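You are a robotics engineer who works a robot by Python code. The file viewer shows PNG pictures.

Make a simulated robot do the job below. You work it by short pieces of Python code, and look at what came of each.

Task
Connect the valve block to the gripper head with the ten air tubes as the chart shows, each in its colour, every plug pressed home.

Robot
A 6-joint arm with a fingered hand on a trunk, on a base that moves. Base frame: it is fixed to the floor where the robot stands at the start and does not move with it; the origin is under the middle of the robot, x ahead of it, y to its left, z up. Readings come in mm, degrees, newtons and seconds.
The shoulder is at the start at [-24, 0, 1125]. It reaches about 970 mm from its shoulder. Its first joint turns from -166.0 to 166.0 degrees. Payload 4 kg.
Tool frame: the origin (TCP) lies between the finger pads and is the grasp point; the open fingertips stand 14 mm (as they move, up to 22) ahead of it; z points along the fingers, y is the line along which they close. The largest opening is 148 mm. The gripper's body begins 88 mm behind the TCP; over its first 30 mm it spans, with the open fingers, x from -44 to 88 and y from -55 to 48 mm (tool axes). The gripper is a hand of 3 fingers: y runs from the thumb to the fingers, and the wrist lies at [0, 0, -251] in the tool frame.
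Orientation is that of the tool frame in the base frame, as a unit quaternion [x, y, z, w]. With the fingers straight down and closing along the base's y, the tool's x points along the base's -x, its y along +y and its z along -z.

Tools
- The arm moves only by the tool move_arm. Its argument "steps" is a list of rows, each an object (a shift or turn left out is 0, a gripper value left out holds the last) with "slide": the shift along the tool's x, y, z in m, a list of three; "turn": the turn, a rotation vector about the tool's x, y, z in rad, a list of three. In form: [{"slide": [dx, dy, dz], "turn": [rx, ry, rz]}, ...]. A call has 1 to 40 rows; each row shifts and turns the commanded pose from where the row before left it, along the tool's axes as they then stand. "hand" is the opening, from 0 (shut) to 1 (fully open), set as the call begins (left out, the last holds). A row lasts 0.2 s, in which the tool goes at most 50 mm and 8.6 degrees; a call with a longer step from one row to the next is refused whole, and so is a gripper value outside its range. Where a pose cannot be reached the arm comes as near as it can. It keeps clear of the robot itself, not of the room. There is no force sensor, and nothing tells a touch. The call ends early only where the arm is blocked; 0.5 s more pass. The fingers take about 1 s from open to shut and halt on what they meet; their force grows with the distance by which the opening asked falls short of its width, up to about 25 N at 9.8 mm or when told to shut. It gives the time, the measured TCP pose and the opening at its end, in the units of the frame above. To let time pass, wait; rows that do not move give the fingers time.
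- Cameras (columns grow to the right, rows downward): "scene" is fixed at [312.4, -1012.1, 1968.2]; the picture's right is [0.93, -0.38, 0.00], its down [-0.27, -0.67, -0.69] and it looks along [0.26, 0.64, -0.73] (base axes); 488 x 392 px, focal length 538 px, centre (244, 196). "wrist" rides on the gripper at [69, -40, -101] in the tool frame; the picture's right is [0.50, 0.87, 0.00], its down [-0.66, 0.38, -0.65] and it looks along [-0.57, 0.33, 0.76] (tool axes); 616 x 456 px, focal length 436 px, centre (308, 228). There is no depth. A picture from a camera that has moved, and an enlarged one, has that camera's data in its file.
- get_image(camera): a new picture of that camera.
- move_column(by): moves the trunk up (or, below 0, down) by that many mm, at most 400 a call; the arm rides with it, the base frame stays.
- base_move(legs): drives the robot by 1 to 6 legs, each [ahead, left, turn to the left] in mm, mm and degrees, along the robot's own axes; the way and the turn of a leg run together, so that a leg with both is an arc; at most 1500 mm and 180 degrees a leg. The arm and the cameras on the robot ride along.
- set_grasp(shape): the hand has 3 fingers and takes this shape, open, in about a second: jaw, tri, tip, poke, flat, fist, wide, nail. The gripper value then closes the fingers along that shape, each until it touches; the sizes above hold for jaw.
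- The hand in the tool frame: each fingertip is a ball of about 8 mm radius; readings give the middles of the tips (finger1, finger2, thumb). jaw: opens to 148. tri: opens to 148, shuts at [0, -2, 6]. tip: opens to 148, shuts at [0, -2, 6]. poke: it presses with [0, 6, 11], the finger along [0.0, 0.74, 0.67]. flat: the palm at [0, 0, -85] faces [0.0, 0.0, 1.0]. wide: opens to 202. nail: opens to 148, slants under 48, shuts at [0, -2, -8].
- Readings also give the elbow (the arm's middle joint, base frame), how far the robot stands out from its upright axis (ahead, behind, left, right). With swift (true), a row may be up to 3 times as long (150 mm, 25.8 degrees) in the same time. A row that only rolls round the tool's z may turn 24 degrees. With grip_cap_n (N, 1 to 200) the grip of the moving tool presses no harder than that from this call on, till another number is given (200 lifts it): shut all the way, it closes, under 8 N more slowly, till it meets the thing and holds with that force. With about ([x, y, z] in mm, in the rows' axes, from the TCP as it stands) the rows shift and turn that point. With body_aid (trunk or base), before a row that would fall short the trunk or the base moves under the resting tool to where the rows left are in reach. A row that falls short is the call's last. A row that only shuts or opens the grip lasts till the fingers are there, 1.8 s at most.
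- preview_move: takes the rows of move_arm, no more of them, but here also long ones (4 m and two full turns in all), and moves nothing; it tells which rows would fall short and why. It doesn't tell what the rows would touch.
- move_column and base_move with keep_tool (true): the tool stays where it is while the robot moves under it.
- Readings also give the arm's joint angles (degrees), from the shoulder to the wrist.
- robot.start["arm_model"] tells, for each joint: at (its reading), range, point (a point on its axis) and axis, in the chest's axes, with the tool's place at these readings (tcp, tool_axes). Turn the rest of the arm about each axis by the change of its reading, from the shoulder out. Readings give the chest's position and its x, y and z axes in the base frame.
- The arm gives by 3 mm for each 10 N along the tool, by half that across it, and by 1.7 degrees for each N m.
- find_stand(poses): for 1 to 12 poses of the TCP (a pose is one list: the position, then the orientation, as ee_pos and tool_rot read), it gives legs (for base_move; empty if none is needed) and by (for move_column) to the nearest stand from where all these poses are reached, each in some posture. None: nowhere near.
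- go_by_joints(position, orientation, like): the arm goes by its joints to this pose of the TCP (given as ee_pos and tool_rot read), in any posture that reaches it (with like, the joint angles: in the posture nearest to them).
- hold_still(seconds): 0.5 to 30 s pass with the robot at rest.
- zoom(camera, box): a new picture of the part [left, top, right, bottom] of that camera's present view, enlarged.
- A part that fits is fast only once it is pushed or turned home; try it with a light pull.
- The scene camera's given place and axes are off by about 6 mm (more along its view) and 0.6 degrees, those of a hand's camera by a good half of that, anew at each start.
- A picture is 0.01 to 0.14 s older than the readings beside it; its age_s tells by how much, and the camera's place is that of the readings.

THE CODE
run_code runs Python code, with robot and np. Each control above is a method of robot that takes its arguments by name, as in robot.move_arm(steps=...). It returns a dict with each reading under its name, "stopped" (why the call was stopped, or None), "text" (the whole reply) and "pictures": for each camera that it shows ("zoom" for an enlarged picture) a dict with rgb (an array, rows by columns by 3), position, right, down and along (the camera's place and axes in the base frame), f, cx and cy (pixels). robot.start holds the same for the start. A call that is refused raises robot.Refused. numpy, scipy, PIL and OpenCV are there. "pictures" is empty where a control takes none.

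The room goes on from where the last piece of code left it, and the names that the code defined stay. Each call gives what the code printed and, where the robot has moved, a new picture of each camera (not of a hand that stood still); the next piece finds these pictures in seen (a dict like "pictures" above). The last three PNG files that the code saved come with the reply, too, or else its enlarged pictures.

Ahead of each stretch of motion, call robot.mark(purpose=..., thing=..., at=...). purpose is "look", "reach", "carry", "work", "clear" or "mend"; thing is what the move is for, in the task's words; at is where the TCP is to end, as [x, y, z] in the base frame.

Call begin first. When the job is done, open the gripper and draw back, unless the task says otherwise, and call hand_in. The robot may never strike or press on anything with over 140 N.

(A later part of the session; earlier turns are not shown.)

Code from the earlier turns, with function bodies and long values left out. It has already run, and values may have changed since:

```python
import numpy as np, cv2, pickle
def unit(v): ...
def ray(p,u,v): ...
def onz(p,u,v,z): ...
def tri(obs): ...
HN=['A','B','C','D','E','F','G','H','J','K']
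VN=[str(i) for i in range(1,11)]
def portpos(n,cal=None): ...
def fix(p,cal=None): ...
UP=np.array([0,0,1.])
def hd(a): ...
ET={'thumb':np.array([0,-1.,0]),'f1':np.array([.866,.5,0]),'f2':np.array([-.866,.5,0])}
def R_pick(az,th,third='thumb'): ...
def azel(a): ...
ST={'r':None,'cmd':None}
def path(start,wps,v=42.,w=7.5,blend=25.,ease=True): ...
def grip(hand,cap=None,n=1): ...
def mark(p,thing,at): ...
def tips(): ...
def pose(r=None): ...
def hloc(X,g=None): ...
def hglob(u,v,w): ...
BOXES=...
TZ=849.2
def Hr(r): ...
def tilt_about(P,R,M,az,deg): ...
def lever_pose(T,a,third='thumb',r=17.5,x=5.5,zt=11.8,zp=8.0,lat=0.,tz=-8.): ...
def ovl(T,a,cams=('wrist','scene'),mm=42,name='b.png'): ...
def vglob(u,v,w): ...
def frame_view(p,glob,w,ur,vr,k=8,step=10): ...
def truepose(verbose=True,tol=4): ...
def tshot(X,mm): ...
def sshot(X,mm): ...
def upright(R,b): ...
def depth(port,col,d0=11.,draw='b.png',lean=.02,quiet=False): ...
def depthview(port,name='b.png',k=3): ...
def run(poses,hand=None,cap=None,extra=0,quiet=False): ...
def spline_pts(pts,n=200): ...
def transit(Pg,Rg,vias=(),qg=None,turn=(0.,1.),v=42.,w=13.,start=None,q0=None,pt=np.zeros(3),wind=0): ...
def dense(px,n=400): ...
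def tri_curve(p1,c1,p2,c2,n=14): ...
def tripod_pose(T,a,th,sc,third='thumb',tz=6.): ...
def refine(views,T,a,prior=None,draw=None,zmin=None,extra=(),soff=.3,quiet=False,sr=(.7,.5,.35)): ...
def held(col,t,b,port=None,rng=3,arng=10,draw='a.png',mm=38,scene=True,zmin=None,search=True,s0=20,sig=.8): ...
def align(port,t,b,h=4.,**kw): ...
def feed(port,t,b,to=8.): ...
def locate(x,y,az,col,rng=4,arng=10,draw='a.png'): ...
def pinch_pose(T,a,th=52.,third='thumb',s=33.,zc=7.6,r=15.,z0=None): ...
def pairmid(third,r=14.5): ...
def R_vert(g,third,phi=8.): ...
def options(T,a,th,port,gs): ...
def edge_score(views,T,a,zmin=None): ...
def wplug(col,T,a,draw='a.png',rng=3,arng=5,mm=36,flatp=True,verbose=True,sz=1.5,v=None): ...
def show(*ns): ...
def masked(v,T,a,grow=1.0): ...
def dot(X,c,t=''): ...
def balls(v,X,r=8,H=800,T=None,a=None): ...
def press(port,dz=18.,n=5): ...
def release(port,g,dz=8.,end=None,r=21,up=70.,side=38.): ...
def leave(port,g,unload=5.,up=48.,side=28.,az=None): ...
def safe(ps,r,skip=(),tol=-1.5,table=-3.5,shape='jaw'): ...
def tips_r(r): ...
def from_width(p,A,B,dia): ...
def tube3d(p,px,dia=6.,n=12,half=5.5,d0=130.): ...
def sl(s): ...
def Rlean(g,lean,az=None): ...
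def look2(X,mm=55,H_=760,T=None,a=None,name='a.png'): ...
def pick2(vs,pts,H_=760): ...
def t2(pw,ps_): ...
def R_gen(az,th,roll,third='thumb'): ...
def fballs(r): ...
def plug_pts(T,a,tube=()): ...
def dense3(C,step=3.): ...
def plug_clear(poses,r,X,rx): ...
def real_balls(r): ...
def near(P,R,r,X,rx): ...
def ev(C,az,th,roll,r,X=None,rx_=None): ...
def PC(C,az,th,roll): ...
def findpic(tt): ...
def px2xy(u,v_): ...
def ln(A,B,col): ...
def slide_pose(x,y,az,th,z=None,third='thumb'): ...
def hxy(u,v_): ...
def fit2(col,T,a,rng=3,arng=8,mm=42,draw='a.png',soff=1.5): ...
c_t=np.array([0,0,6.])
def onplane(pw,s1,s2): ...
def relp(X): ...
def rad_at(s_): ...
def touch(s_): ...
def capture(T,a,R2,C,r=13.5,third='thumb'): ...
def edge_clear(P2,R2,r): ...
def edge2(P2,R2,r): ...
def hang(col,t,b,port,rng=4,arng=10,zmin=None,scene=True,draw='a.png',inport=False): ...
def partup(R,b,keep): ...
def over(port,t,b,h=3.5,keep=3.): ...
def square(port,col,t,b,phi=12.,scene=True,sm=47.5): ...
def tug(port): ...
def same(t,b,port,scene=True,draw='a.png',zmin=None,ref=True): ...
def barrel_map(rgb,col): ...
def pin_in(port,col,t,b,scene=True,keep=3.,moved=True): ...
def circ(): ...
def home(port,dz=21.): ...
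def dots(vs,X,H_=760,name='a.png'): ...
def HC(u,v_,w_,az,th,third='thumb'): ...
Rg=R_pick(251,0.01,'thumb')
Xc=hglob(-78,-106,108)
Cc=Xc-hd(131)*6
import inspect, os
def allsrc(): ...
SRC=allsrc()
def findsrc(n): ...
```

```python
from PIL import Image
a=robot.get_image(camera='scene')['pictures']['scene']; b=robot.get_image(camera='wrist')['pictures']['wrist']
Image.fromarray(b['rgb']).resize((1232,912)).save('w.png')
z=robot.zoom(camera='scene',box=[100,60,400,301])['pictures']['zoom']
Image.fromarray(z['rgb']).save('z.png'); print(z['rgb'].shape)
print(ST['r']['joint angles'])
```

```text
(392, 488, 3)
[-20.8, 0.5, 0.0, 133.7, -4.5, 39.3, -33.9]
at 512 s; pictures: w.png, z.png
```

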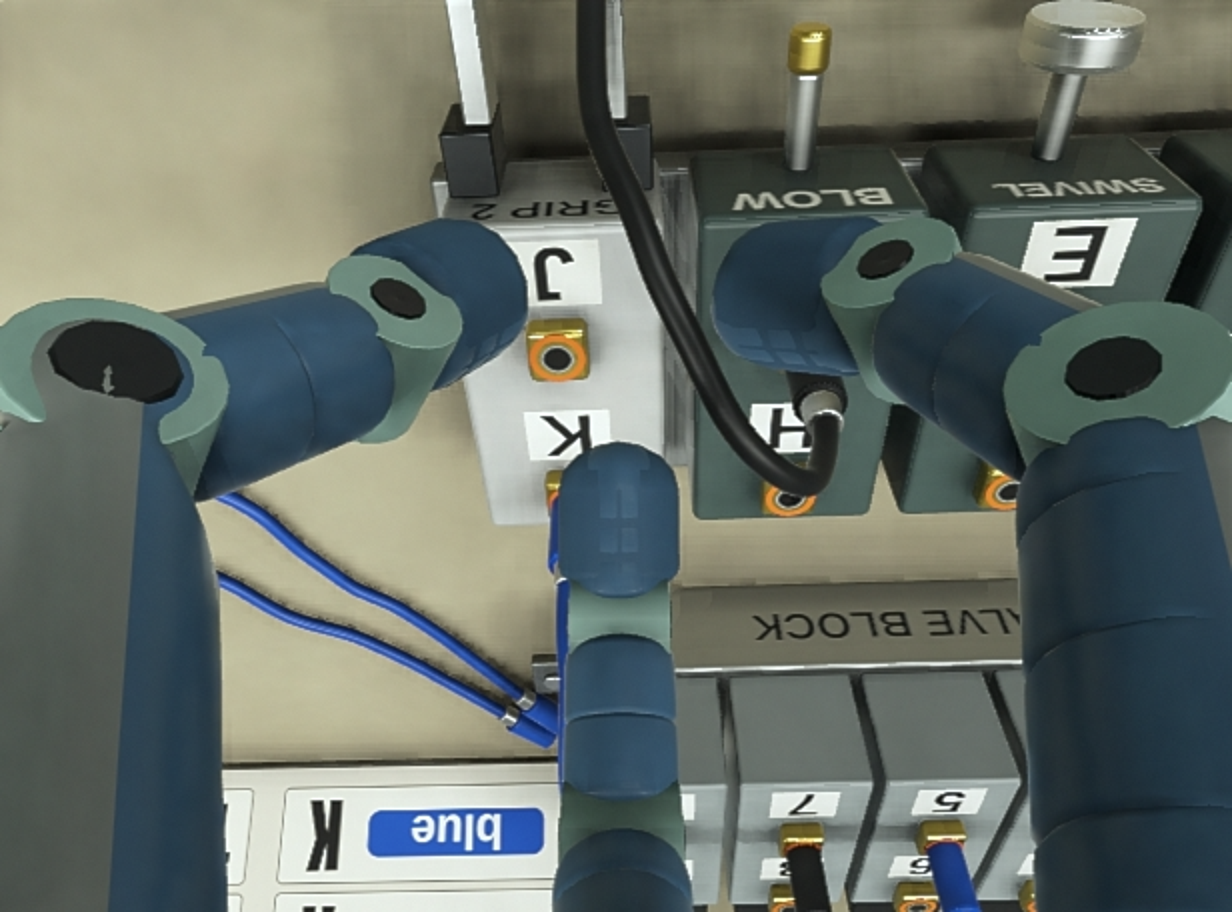

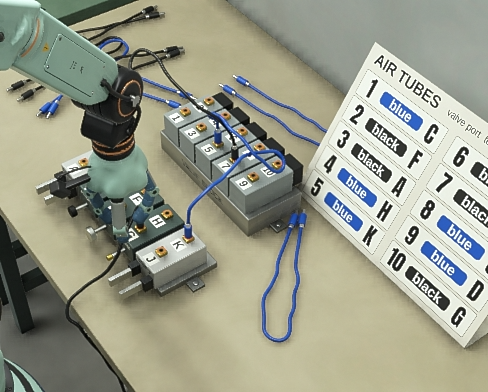

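```python
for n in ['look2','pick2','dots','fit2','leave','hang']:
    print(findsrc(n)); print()
print(BOXES)
print(ET)
print({n:hloc(portpos(n)).round(1) for n in HN+VN})
print(Xc,Cc,hloc(Cc))
```

```text
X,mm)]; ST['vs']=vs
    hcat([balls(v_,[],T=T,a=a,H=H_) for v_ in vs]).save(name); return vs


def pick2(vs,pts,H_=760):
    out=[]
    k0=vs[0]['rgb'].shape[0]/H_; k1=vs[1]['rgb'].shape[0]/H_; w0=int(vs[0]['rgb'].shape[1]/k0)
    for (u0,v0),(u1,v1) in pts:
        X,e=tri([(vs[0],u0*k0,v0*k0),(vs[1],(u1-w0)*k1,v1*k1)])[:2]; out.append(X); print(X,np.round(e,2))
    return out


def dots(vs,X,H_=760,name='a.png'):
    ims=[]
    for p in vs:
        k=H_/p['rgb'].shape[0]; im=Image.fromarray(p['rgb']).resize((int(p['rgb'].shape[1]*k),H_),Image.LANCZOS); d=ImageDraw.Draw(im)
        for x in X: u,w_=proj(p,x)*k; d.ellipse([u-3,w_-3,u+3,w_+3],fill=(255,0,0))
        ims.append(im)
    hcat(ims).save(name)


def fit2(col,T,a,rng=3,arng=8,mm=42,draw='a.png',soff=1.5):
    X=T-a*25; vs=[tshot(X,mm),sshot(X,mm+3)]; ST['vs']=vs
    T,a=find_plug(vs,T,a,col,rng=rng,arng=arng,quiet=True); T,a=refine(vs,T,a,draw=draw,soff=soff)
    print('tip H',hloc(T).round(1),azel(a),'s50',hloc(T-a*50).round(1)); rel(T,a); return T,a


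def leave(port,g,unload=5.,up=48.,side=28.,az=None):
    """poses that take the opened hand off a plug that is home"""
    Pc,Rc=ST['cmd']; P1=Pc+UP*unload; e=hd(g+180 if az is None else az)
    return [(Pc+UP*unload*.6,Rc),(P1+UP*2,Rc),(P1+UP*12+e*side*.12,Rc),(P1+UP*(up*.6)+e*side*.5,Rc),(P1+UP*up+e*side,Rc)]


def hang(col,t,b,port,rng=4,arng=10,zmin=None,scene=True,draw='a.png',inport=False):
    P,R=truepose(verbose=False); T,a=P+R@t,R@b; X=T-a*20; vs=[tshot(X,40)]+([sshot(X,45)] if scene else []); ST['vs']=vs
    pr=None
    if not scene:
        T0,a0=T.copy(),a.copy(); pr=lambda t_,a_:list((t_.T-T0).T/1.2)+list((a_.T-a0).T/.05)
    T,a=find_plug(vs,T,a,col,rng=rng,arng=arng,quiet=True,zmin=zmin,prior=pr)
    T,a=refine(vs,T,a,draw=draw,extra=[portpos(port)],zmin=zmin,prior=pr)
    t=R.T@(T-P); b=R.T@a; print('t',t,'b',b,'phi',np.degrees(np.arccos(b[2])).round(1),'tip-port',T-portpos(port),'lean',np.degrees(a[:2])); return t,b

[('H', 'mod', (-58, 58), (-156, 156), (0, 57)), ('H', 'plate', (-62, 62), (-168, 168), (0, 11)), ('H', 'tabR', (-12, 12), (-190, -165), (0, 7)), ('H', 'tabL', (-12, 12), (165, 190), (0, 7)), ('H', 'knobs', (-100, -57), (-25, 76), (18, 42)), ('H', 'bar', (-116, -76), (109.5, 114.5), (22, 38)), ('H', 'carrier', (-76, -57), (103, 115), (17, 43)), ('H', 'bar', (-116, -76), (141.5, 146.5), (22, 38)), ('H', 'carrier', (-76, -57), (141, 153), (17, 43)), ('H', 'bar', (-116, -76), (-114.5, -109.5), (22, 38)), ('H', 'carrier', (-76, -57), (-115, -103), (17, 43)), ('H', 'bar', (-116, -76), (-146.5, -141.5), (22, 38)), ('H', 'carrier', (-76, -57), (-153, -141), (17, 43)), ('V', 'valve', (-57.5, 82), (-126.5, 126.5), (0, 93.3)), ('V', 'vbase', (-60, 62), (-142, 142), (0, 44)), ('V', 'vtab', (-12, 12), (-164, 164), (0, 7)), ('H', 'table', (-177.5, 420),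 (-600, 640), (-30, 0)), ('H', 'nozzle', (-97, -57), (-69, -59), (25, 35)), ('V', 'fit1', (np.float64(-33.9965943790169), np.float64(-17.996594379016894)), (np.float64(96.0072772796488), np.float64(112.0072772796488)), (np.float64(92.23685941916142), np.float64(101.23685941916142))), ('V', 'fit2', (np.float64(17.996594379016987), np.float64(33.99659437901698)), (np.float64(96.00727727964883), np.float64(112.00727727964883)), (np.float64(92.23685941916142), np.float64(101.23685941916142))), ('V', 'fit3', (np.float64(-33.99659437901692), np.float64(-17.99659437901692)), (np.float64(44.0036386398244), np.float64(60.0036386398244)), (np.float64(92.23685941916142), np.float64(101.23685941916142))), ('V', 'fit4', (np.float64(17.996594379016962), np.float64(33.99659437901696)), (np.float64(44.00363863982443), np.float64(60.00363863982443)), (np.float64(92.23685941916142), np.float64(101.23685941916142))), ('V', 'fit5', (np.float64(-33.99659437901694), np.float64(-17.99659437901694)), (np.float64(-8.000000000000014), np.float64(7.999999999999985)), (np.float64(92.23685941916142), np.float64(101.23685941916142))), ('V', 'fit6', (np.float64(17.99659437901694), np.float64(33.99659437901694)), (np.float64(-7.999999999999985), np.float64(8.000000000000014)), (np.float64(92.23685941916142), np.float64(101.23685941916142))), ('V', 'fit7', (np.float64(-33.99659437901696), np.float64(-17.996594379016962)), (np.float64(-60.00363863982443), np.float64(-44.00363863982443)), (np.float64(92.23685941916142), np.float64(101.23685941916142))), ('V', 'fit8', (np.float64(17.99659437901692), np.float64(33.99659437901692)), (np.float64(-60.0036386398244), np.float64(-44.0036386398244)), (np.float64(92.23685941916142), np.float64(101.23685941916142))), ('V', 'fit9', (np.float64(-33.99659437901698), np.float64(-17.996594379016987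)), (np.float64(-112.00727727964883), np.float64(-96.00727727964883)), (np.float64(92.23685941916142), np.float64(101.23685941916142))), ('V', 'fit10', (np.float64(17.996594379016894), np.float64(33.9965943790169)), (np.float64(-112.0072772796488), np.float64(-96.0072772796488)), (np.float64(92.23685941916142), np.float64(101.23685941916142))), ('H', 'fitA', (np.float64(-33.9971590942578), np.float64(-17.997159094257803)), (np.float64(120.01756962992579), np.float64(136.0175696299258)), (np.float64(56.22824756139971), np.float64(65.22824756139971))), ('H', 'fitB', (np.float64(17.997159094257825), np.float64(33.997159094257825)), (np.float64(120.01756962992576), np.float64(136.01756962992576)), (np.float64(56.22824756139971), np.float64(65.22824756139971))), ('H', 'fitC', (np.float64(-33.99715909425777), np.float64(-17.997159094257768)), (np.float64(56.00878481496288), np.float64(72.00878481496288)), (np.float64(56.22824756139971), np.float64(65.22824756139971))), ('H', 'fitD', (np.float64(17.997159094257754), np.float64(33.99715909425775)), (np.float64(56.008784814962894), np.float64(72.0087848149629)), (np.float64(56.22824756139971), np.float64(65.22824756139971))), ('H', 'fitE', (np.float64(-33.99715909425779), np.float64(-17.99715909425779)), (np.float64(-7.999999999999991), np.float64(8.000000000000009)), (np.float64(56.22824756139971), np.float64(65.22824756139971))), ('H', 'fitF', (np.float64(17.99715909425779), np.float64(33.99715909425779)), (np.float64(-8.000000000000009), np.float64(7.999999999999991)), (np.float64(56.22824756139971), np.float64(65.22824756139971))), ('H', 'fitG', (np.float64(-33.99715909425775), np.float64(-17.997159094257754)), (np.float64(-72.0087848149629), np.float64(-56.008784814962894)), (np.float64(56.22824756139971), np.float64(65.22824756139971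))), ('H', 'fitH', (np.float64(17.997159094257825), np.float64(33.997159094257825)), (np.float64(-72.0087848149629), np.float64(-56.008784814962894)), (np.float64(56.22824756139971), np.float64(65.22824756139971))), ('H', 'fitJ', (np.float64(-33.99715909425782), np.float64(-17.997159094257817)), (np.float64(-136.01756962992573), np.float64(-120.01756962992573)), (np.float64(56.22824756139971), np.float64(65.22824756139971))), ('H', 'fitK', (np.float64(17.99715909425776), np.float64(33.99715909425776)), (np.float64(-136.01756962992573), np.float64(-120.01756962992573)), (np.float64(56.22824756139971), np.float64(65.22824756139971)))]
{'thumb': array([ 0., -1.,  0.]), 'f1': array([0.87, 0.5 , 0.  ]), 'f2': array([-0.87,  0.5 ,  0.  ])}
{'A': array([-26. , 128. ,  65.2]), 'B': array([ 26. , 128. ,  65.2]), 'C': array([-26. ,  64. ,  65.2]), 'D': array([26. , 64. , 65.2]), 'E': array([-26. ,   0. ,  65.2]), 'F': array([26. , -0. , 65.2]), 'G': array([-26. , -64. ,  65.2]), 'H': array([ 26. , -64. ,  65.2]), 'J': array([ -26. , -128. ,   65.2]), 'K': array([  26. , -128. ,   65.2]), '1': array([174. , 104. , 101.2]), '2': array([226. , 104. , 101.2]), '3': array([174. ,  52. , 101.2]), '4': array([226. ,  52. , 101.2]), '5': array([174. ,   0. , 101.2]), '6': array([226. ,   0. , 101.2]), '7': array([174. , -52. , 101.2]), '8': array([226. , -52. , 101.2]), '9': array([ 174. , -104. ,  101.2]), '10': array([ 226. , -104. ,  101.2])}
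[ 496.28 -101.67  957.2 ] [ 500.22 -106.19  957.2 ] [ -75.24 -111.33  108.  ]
at 512 s; pictures: none, as the robot has not moved
```

```python
P,R=pose(); ST['cmd']=(P,R)
Cg=np.array([Cc[0],Cc[1],TZ+86])+hd(131)*1.5
ps=safe(path((P,R),[(Cg-Rg@c_t,Rg)],v=20),24)
mark('reach','black tube 10-G',ps[-1][0])
run(ps,hand=Hr(24),cap=200,quiet=True)
grip(0,8)
print(hloc(tips()))
vs=look2(Cg+UP*15,70)
```

```text
[('fitJ', (17.7, 'f20', 4)), ('mod', (19.5, 'f20', 4)), ('plugG', (32.8, 'f21', 4)), ('carrier', (34.1, 'f20', 4))]
t 515.0 P [ 498.94 -103.08  940.69] dP [-0.29  1.98 -0.51] dR [ 0.07  0.02 -0.19] w 0.0 tips [[7.7, 4.5, 8.7], [-6.2, 4.9, 9.4], [0.0, -6.3, 7.5]] q [-20.   8.   0. 137.  -5.  28. -33.]
[[ -79.78 -100.04   82.8 ]
 [ -67.88 -107.24   82.09]
 [ -79.17 -113.29   83.98]]
at 519 s; pictures: scene, wrist, a.png
```

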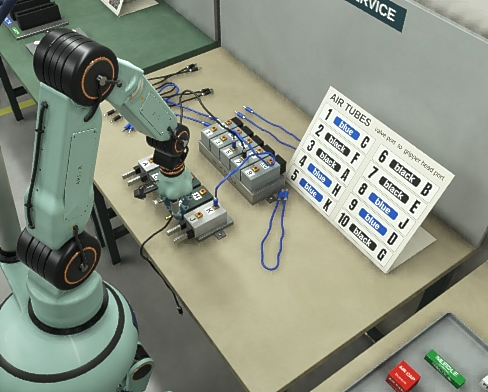

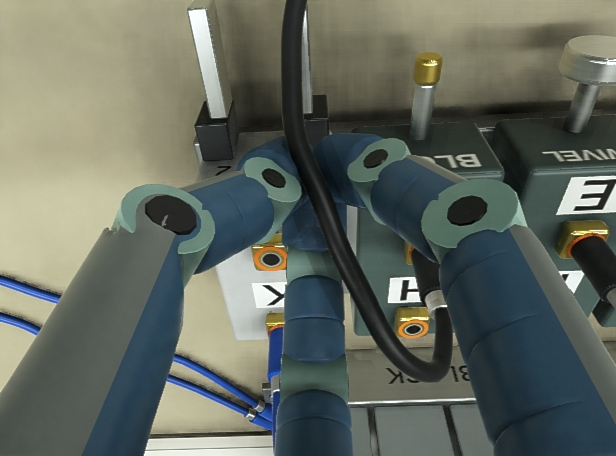

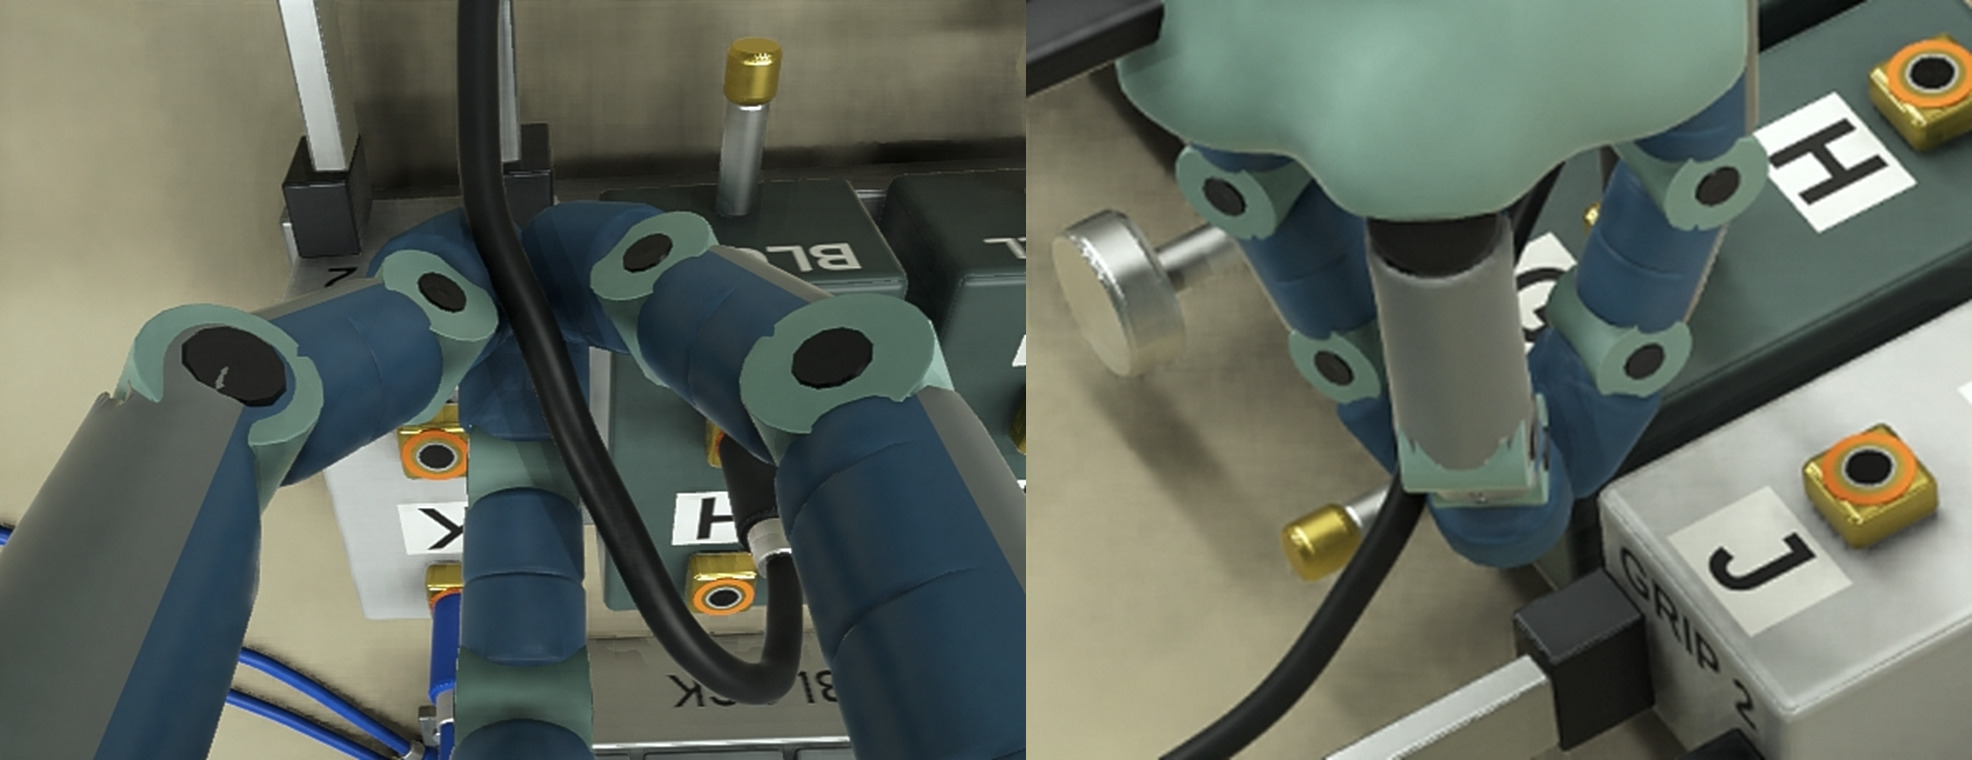

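```python
P,R=pose(); ST['cmd']=(P,R)
Pg=hglob(-15,-232,45)-Rg@c_t
ps=safe(transit(Pg,Rg,vias=[hglob(-68,-150,88),hglob(-48,-195,72)],v=16,pt=c_t),8)
mark('work','black tube 10-G',Pg)
run(ps,extra=1)
z=robot.zoom(camera='scene',box=[120,170,300,315])['pictures']['zoom']; Image.fromarray(z['rgb']).resize((976,784),Image.LANCZOS).save('a.png')
```

```text
transit rows 13 roll -0.0 end [  2.  18.   0. 130.   1.  25. -60.] min [-20.   8.   0. 130.  -5.  25. -60.] max [  2.  18.   0. 137.   1.  28. -33.] step 3.0
[('mod', (15.0, 'f10', 5)), ('fitJ', (23.6, 'f20', 3)), ('carrier', (28.8, 'f10', 5)), ('table', (35.5, 'f10', 12))]
t 522.5 P [ 585.95 -208.76  901.55] dP [-1.29  0.47  1.35] dR [-0.16  0.08 -0.24] w 0.0 tips [[6.9, 5.8, 8.1], [-4.8, 6.1, 9.8], [0.0, -3.8, 7.5]] q [  2.  18.   0. 130.   0.  25. -60.]
at 524 s; pictures: scene, wrist, a.png
```

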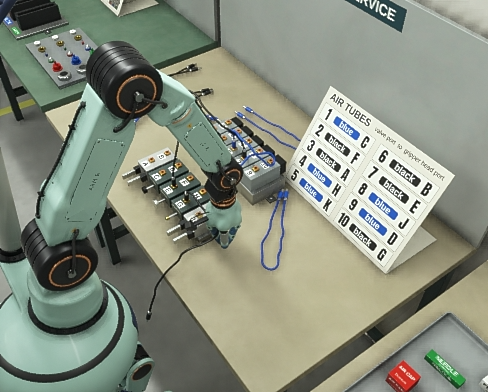

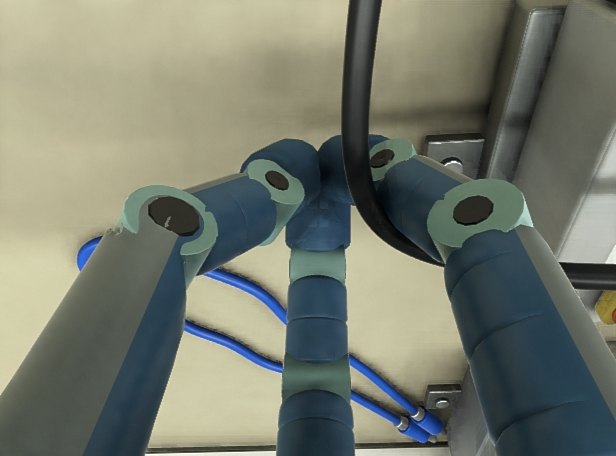

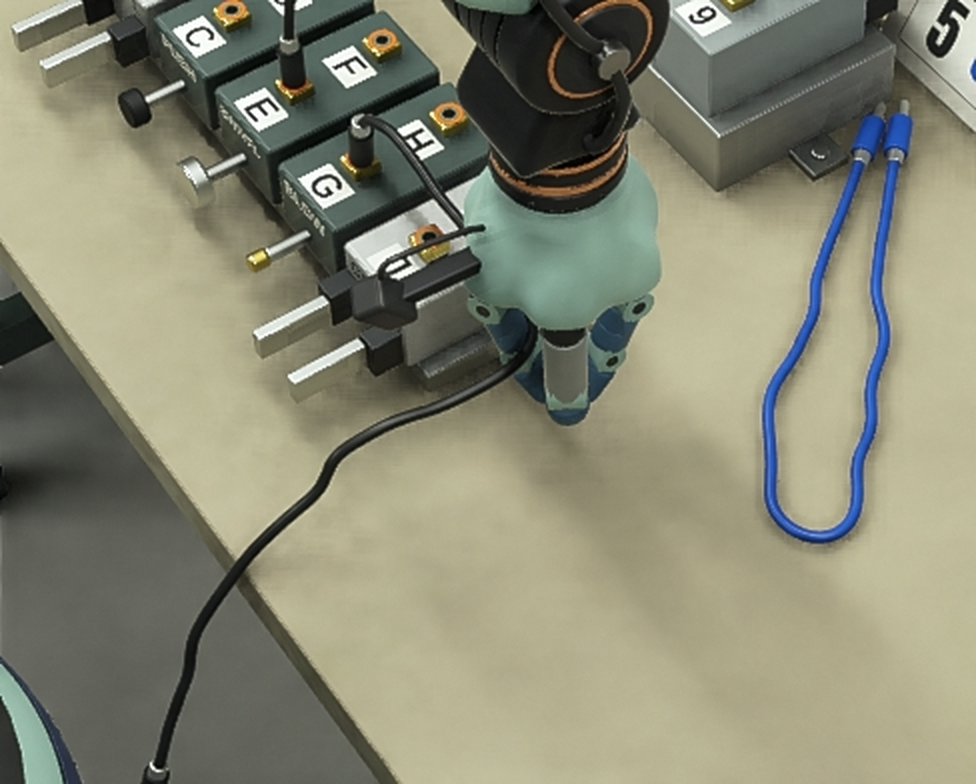

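```python
P,R=pose(); ST['cmd']=(P,R)
Pg=hglob(28,-252,16)-Rg@c_t
ps=safe(transit(Pg,Rg,v=14,pt=c_t),8)
mark('work','black tube 10-G',Pg)
run(ps,extra=1)
z=robot.zoom(camera='scene',box=[120,170,300,315])['pictures']['zoom']; Image.fromarray(z['rgb']).resize((976,784),Image.LANCZOS).save('a.png'); ZZ=fix(z)
```

```text
transit rows 7 roll -0.0 end [  5.  26.   0. 122.   1.  25. -64.] min [  2.  18.   0. 122.   0.  25. -64.] max [  5.  26.   0. 130.   1.  25. -60.] step 2.0
[('table', (6.5, 'f10', 6)), ('tabR', (38.8, 'f10', 2)), ('mod', (40.4, 'f12', 1)), ('fitJ', (53.4, 'f12', 0))]
t 526.7 P [ 634.21 -218.16  870.17] dP [ 0.47  0.36 -1.03] dR [ 0.15 -0.17  0.39] w 0.0 tips [[6.7, 4.7, 7.4], [-4.8, 6.1, 9.8], [0.0, -3.8, 7.5]] q [  4.  26.   0. 122.   2.  25. -64.]
at 527 s; pictures: scene, wrist, a.png
```

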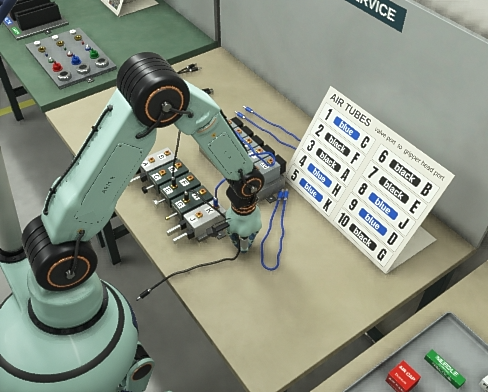

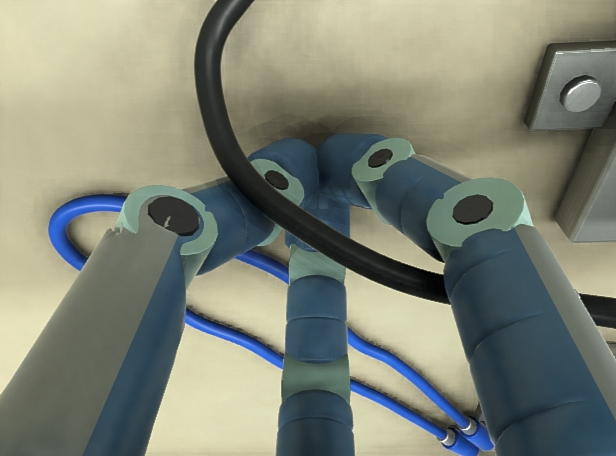

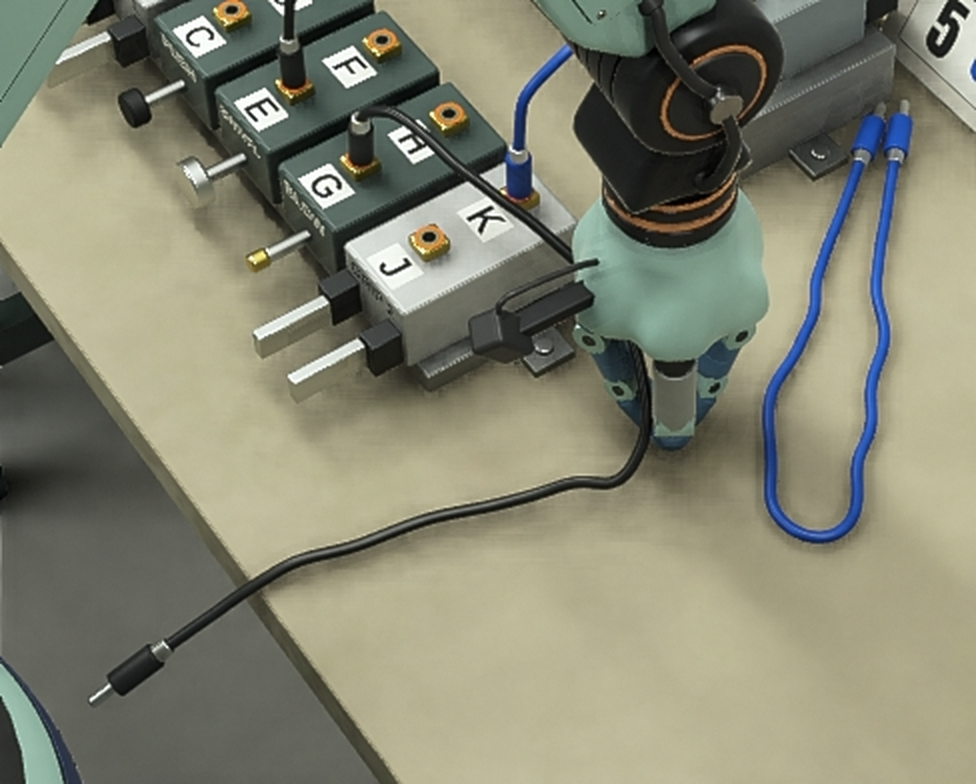

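```python
for (u,v_),zs in [((600,482),(3,15,30)),((430,519),(3,15)),((300,560),(3,10)),((255,586),(3,8)),((168,646),(0,-10,-20,-30)),((92,703),(-10,-25,-40,-55))]:
    print((u,v_),[hloc(onz(ZZ,u/2,v_/2,TZ+z_)).round() for z_ in zs])
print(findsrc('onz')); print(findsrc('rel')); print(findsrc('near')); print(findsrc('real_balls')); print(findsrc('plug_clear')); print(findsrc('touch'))
T=onz(ZZ,46,351.5,TZ-30); Fp=onz(ZZ,84,323,TZ-14); a=unit(T-Fp); print(np.linalg.norm(T-Fp))
v=sshot(T-a*35,50); Image.fromarray(v['rgb']).resize((976,784),Image.LANCZOS).save('a.png')
```

```text
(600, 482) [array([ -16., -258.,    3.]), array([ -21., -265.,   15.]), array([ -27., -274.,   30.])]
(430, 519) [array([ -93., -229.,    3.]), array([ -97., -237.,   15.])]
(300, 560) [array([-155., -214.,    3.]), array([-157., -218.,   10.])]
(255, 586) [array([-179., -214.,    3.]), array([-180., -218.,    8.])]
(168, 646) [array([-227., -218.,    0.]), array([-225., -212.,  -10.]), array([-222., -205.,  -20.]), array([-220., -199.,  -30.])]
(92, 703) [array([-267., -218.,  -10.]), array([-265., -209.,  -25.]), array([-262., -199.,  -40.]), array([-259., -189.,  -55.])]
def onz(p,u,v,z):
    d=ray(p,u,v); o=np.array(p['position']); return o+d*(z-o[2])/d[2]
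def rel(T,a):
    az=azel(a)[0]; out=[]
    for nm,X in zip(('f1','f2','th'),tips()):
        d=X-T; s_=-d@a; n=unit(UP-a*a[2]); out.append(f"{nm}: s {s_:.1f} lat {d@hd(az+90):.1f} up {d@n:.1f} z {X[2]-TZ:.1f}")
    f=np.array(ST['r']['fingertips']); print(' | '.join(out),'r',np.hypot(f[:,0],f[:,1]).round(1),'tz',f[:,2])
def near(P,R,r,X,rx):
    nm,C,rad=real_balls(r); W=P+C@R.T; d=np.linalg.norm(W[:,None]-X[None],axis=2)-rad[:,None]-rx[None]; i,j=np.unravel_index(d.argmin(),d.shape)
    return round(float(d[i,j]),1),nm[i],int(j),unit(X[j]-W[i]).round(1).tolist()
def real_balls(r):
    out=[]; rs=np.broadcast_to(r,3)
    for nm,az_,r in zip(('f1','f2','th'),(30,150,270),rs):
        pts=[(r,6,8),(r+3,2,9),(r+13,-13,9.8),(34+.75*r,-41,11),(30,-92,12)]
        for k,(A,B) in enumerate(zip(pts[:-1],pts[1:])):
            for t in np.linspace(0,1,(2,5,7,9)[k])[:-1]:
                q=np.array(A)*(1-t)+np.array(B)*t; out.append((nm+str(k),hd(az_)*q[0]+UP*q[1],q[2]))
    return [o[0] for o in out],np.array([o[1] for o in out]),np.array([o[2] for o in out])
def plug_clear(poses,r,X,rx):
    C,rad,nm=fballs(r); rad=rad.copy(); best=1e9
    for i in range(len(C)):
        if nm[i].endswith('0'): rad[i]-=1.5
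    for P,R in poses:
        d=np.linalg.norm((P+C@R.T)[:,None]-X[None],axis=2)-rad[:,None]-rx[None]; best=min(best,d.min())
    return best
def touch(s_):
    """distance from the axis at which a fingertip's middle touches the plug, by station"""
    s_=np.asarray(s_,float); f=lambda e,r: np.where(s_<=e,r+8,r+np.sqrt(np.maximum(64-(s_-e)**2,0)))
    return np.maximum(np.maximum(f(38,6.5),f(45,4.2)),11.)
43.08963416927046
at 527 s; pictures: a.png
```

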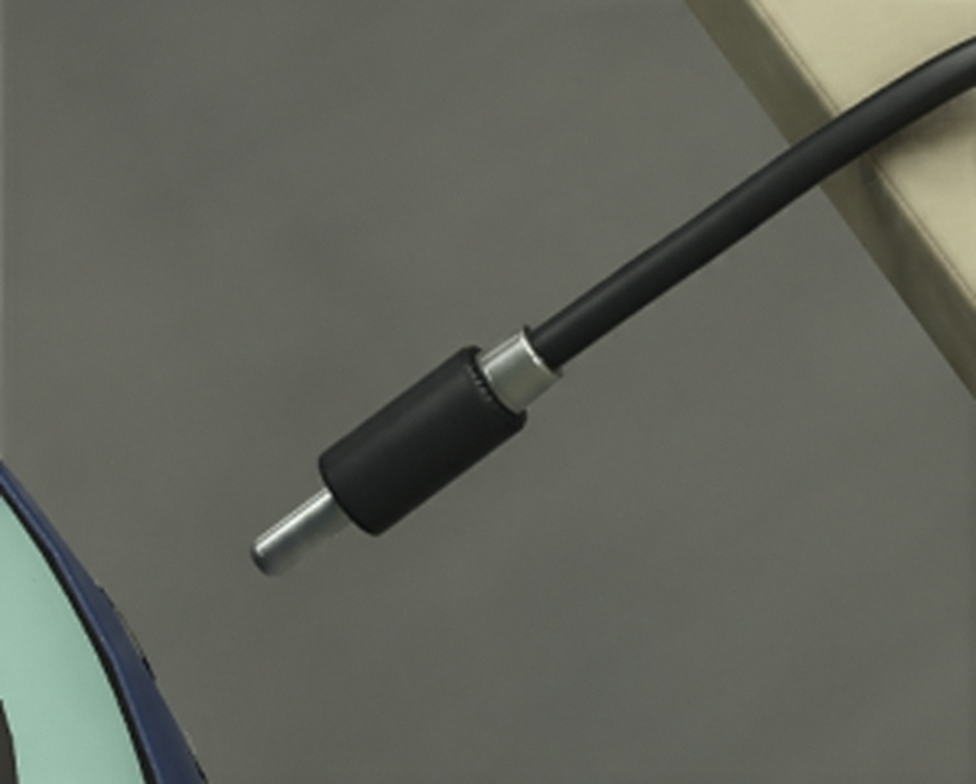

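```python
P,R=pose(); ST['cmd']=(P,R)
mark('clear','black tube 10-G',P+UP*80)
grip(Hr(34),200)
ps=safe(path((P,R),[(P+UP*30-hd(131)*3,R),(P+UP*85+hd(200)*10,R)],v=26),34)
run(ps,extra=1)
z=robot.zoom(camera='scene',box=[120,170,300,315])['pictures']['zoom']; Image.fromarray(z['rgb']).resize((976,784),Image.LANCZOS).save('a.png'); ZZ=fix(z)
```

```text
t 528.2 P [ 634.63 -218.43  869.92] dP [ 0.41 -0.27 -0.25] dR [ 0.11  0.06 -0.05] w 51.8 tips [[30.2, 18.7, 6.0], [-28.5, 16.8, 6.2], [-0.4, -33.6, 5.9]] q [  5.  26.   0. 122.   2.  25. -64.]
[('table', (14.1, 'th0', 0)), ('tabR', (24.8, 'f10', 0)), ('mod', (33.2, 'f12', 0)), ('plate', (42.1, 'f10', 0))]
t 529.7 P [ 626.99 -222.09  955.  ] dP [ 2.17 -0.51 -0.17] dR [ 0.18 -0.06  0.11] w 51.3 tips [[28.9, 17.6, 6.4], [-28.5, 16.8, 6.2], [-0.4, -33.6, 5.9]] q [  5.  14.   0. 122.   2.  36. -64.]
at 530 s; pictures: scene, wrist, a.png
```

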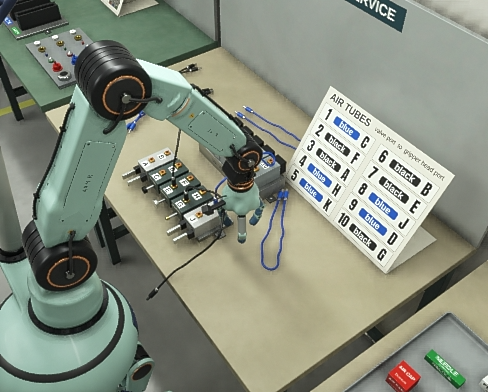

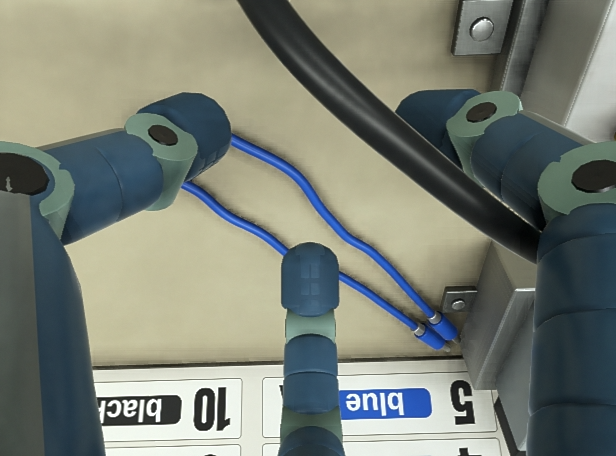

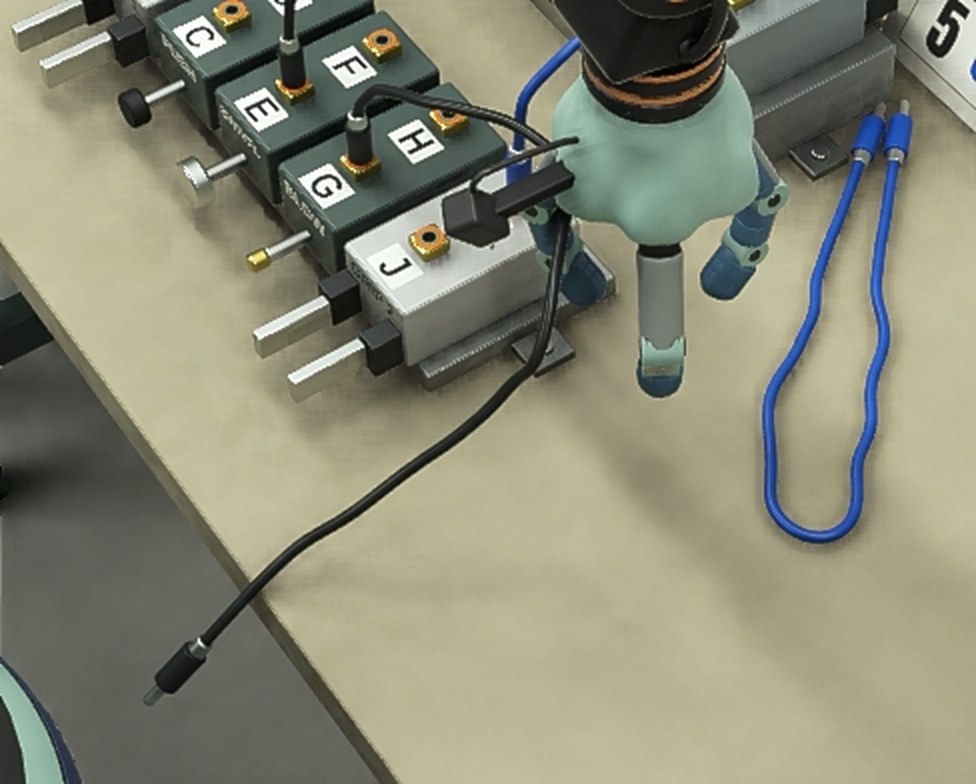

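```python
P,R=pose(); ST['cmd']=(P,R)
ps=safe(path((P,R),[(P-UP*38+hd(131)*4,R)],v=12),72)
mark('clear','black tube 10-G',ps[-1][0])
run(ps,hand=Hr(72),cap=200,extra=1)
z=robot.zoom(camera='scene',box=[120,170,300,315])['pictures']['zoom']; Image.fromarray(z['rgb']).resize((976,784),Image.LANCZOS).save('a.png'); ZZ=fix(z)
```

```text
[('mod', (17.6, 'f10', 4)), ('fitJ', (31.2, 'f11', 4)), ('plate', (44.0, 'f10', 4)), ('carrier', (44.5, 'f10', 4))]
t 531.0 P [ 621.53 -217.47  918.3 ] dP [-2.83  1.6   1.31] dR [ 0.01 -0.   -0.15] w 128.3 tips [[62.5, 35.0, 6.5], [-62.4, 36.4, 5.4], [0.0, -71.2, 6.0]] q [  4.  19.   0. 124.   2.  30. -64.]
at 531 s; pictures: scene, wrist, a.png
```

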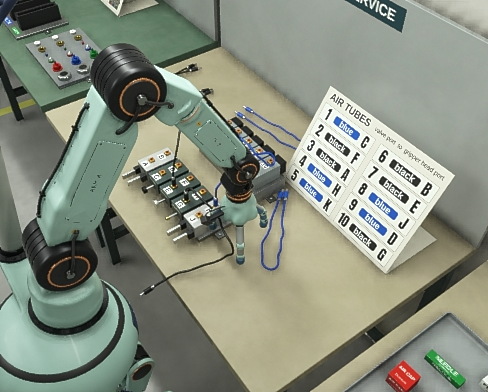

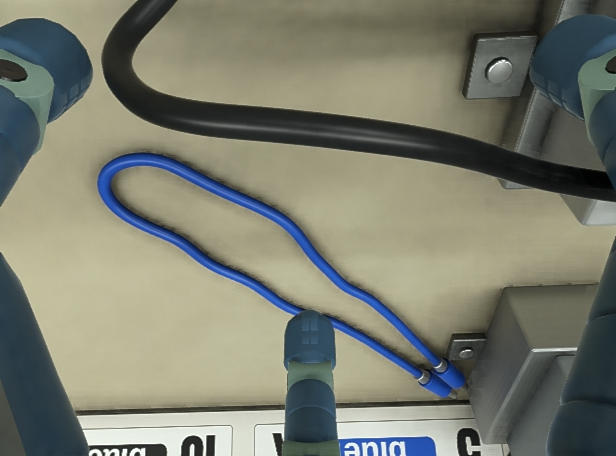

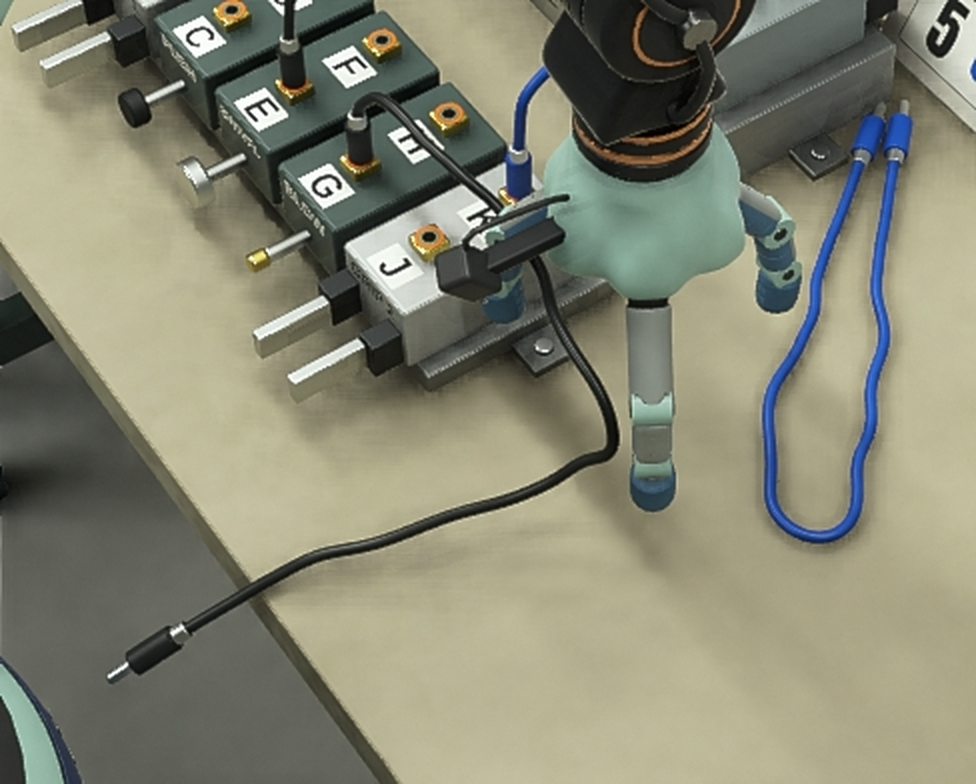

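```python
print(findsrc('tri_curve'))
truepose(); W=ST['cam']
wp=[(160,0),(122,35),(116,65),(135,100),(180,116),(260,124),(340,131),(420,143),(500,165),(580,185)]
sp=np.array([(358,105),(380,100),(420,128),(470,178),(520,230),(545,270),(555,315),(580,360),(603,405),(612,440),(605,456),(570,470),(530,490),(470,510),(420,527),(370,543),(315,556),(255,586)])/2.
from scipy.interpolate import interp1d
d=np.r_[0,np.cumsum(np.linalg.norm(np.diff(sp,axis=0),axis=1))]; S=interp1d(d,sp,axis=0)(np.linspace(0,d[-1],600))
for u,v_ in wp:
    o=[tri([(W,u,v_),(ZZ,*s))[:2] if False else tri([(W,u,v_),(ZZ,s[0],s[1])])[:2] for s in S] if False else None
```

```text
Traceback (most recent call last):
  File "code322", line 8
    o=[tri([(W,u,v_),(ZZ,*s))[:2] if False else tri([(W,u,v_),(ZZ,s[0],s[1])])[:2] for s in S] if False else None
                            ^
SyntaxError: closing parenthesis ')' does not match opening parenthesis '['
at 531 s; pictures: none, as the robot has not moved
```

```python
from scipy.interpolate import interp1d
def curve2(W,wp,S_,sp):
    sp=np.array(sp,float); d=np.r_[0,np.cumsum(np.linalg.norm(np.diff(sp,axis=0),axis=1))]; S=interp1d(d,sp,axis=0)(np.linspace(0,d[-1],500))
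    D=np.array([ray(S_,*s) for s in S]); o1=np.array(S_['position']); o0=np.array(W['position']); out=[]
    for u,v_ in wp:
        r_=ray(W,u,v_); n=np.cross(r_,D); e=(n@(o1-o0))/np.linalg.norm(n,axis=1)
        idx=[i for i in range(len(e)-1) if e[i]*e[i+1]<=0] or [int(np.abs(e).argmin())]
        Xs=[tri([(W,u,v_),(S_,*S[i])])[0] for i in idx]; print((u,v_),[hloc(X).round().tolist() for X in Xs],np.abs(e).min().round(1)); out.append(Xs)
    return out
truepose(); W=ST['cam']
wp=[(160,0),(122,35),(116,65),(135,100),(180,116),(260,124),(340,131),(420,143),(500,165),(580,185)]
sp=np.array([(358,105),(380,100),(420,128),(470,178),(520,230),(545,270),(555,315),(580,360),(603,405),(612,440),(605,456),(570,470),(530,490),(470,510),(420,527),(370,543),(315,556),(255,586)])/2.
o=curve2(W,wp,ZZ,sp)
print(hloc(tips()))
for (u,v_),zs in [((188,626),(0,-5,-10,-20)),((110,679),(-10,-20,-30))]:
    print((u,v_),[hloc(onz(ZZ,u/2,v_/2,TZ+z_)).round() for z_ in zs])
```

```text
no ports seen
(160, 0) [[-83.0, -217.0, 263.0], [-35.0, -281.0, 59.0]] 0.0
(122, 35) [[-90.0, -207.0, 265.0], [-32.0, -287.0, 71.0]] 0.2
(116, 65) [[-29.0, -286.0, 80.0]] 0.1
(135, 100) [[-28.0, -278.0, 96.0]] 0.0
(180, 116) [[-28.0, -268.0, 103.0]] 0.1
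(260, 124) [[-24.0, -256.0, 100.0]] 0.1
(340, 131) [[-21.0, -241.0, 97.0]] 0.0
(420, 143) [[-18.0, -226.0, 98.0]] 0.2
(500, 165) [[-8.0, -206.0, 92.0]] 0.3
(580, 185) [[-3.0, -188.0, 94.0]] 0.3
[[ -17.71 -185.08   62.73]
 [  88.6  -250.65   64.07]
 [ -21.64 -308.24   62.62]]
(188, 626) [array([-214., -214.,    0.]), array([-213., -211.,   -5.]), array([-212., -207.,  -10.]), array([-210., -201.,  -20.])]
(110, 679) [array([-255., -212.,  -10.]), array([-253., -205.,  -20.]), array([-251., -199.,  -30.])]
at 531 s; pictures: none, as the robot has not moved
```

```python
P,R=pose(); ST['cmd']=(P,R)
T=hglob(-254,-208,-16); F=hglob(-213,-211,-5); a=unit(T-F); T=F+a*45; print(azel(a))
R2=R_pick(azel(a)[0],36); C=T-a*38; Pg=C-R2@c_t-R2[:,2]*22+UP*20
p1=path((P,R),[(P+UP*62,R)],v=30,ease=False)
ps=transit(Pg,R2,vias=[hglob(-30,-245,135),hglob(-120,-225,105)],turn=(.15,1.),pt=c_t,start=p1[0],v=40)
ps=safe(p1[:1]+ps,40)
print([hloc(p[0]+p[1]@c_t).round() for p in ps])
```

```text
(-170.5, -15.0)
transit rows 10 roll 62.0 end [  1.  26.   0. 137.   3.  46.   1.] min [  1.   6.   0. 124.   1.  30. -64.] max [  4.  26.   0. 137.   3.  47.   1.] step 10.0
[('table', (11.0, 'f10', 10)), ('bar', (25.3, 'f12', 10)), ('mod', (50.9, 'f10', 0)), ('carrier', (59.0, 'f12', 8))]
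[array([  16., -248.,   84.]), array([  11., -248.,   90.]), array([  -6., -247.,  109.]), array([ -35., -243.,  125.]), array([ -68., -237.,  122.]), array([ -99., -230.,  110.]), array([-128., -224.,   94.]), array([-156., -219.,   75.]), array([-181., -215.,   53.]), array([-200., -212.,   36.]), array([-207., -211.,   31.])]
at 531 s; pictures: none, as the robot has not moved
```

```python
mark('reach','black tube 10-G',Pg)
run(path((P,R),[(P+UP*66-hd(13.65)*8,R)],v=30),quiet=True)
ps=safe(transit(Pg,R2,vias=[hglob(-110,-228,115)],pt=c_t,v=40),19)
run(ps,hand=Hr(19),cap=200,extra=1)
truepose(verbose=False)
vs=look2(T-a*35,55,T=T,a=a)
```

```text
transit rows 9 roll 62.0 end [  1.  26.   0. 137.   3.  46.   1.] min [  1.   8.   0. 122.   1.  40. -64.] max [  4.  26.   0. 137.   3.  49.   1.] step 9.0
[('table', (21.5, 'f10', 8)), ('bar', (38.3, 'f12', 7)), ('carrier', (65.7, 'f12', 6)), ('mod', (73.7, 'palm', 8))]
t 535.0 P [ 401.86 -235.97  883.95] dP [ 2.42 -2.01 -1.09] dR [-0.15 -0.07  0.03] w 22.7 tips [[13.8, 7.9, 3.8], [-12.1, 7.0, 4.7], [0.8, -17.5, 4.7]] q [  1.  26.   0. 137.   2.  46.   1.]
at 535 s; pictures: scene, wrist, a.png
```

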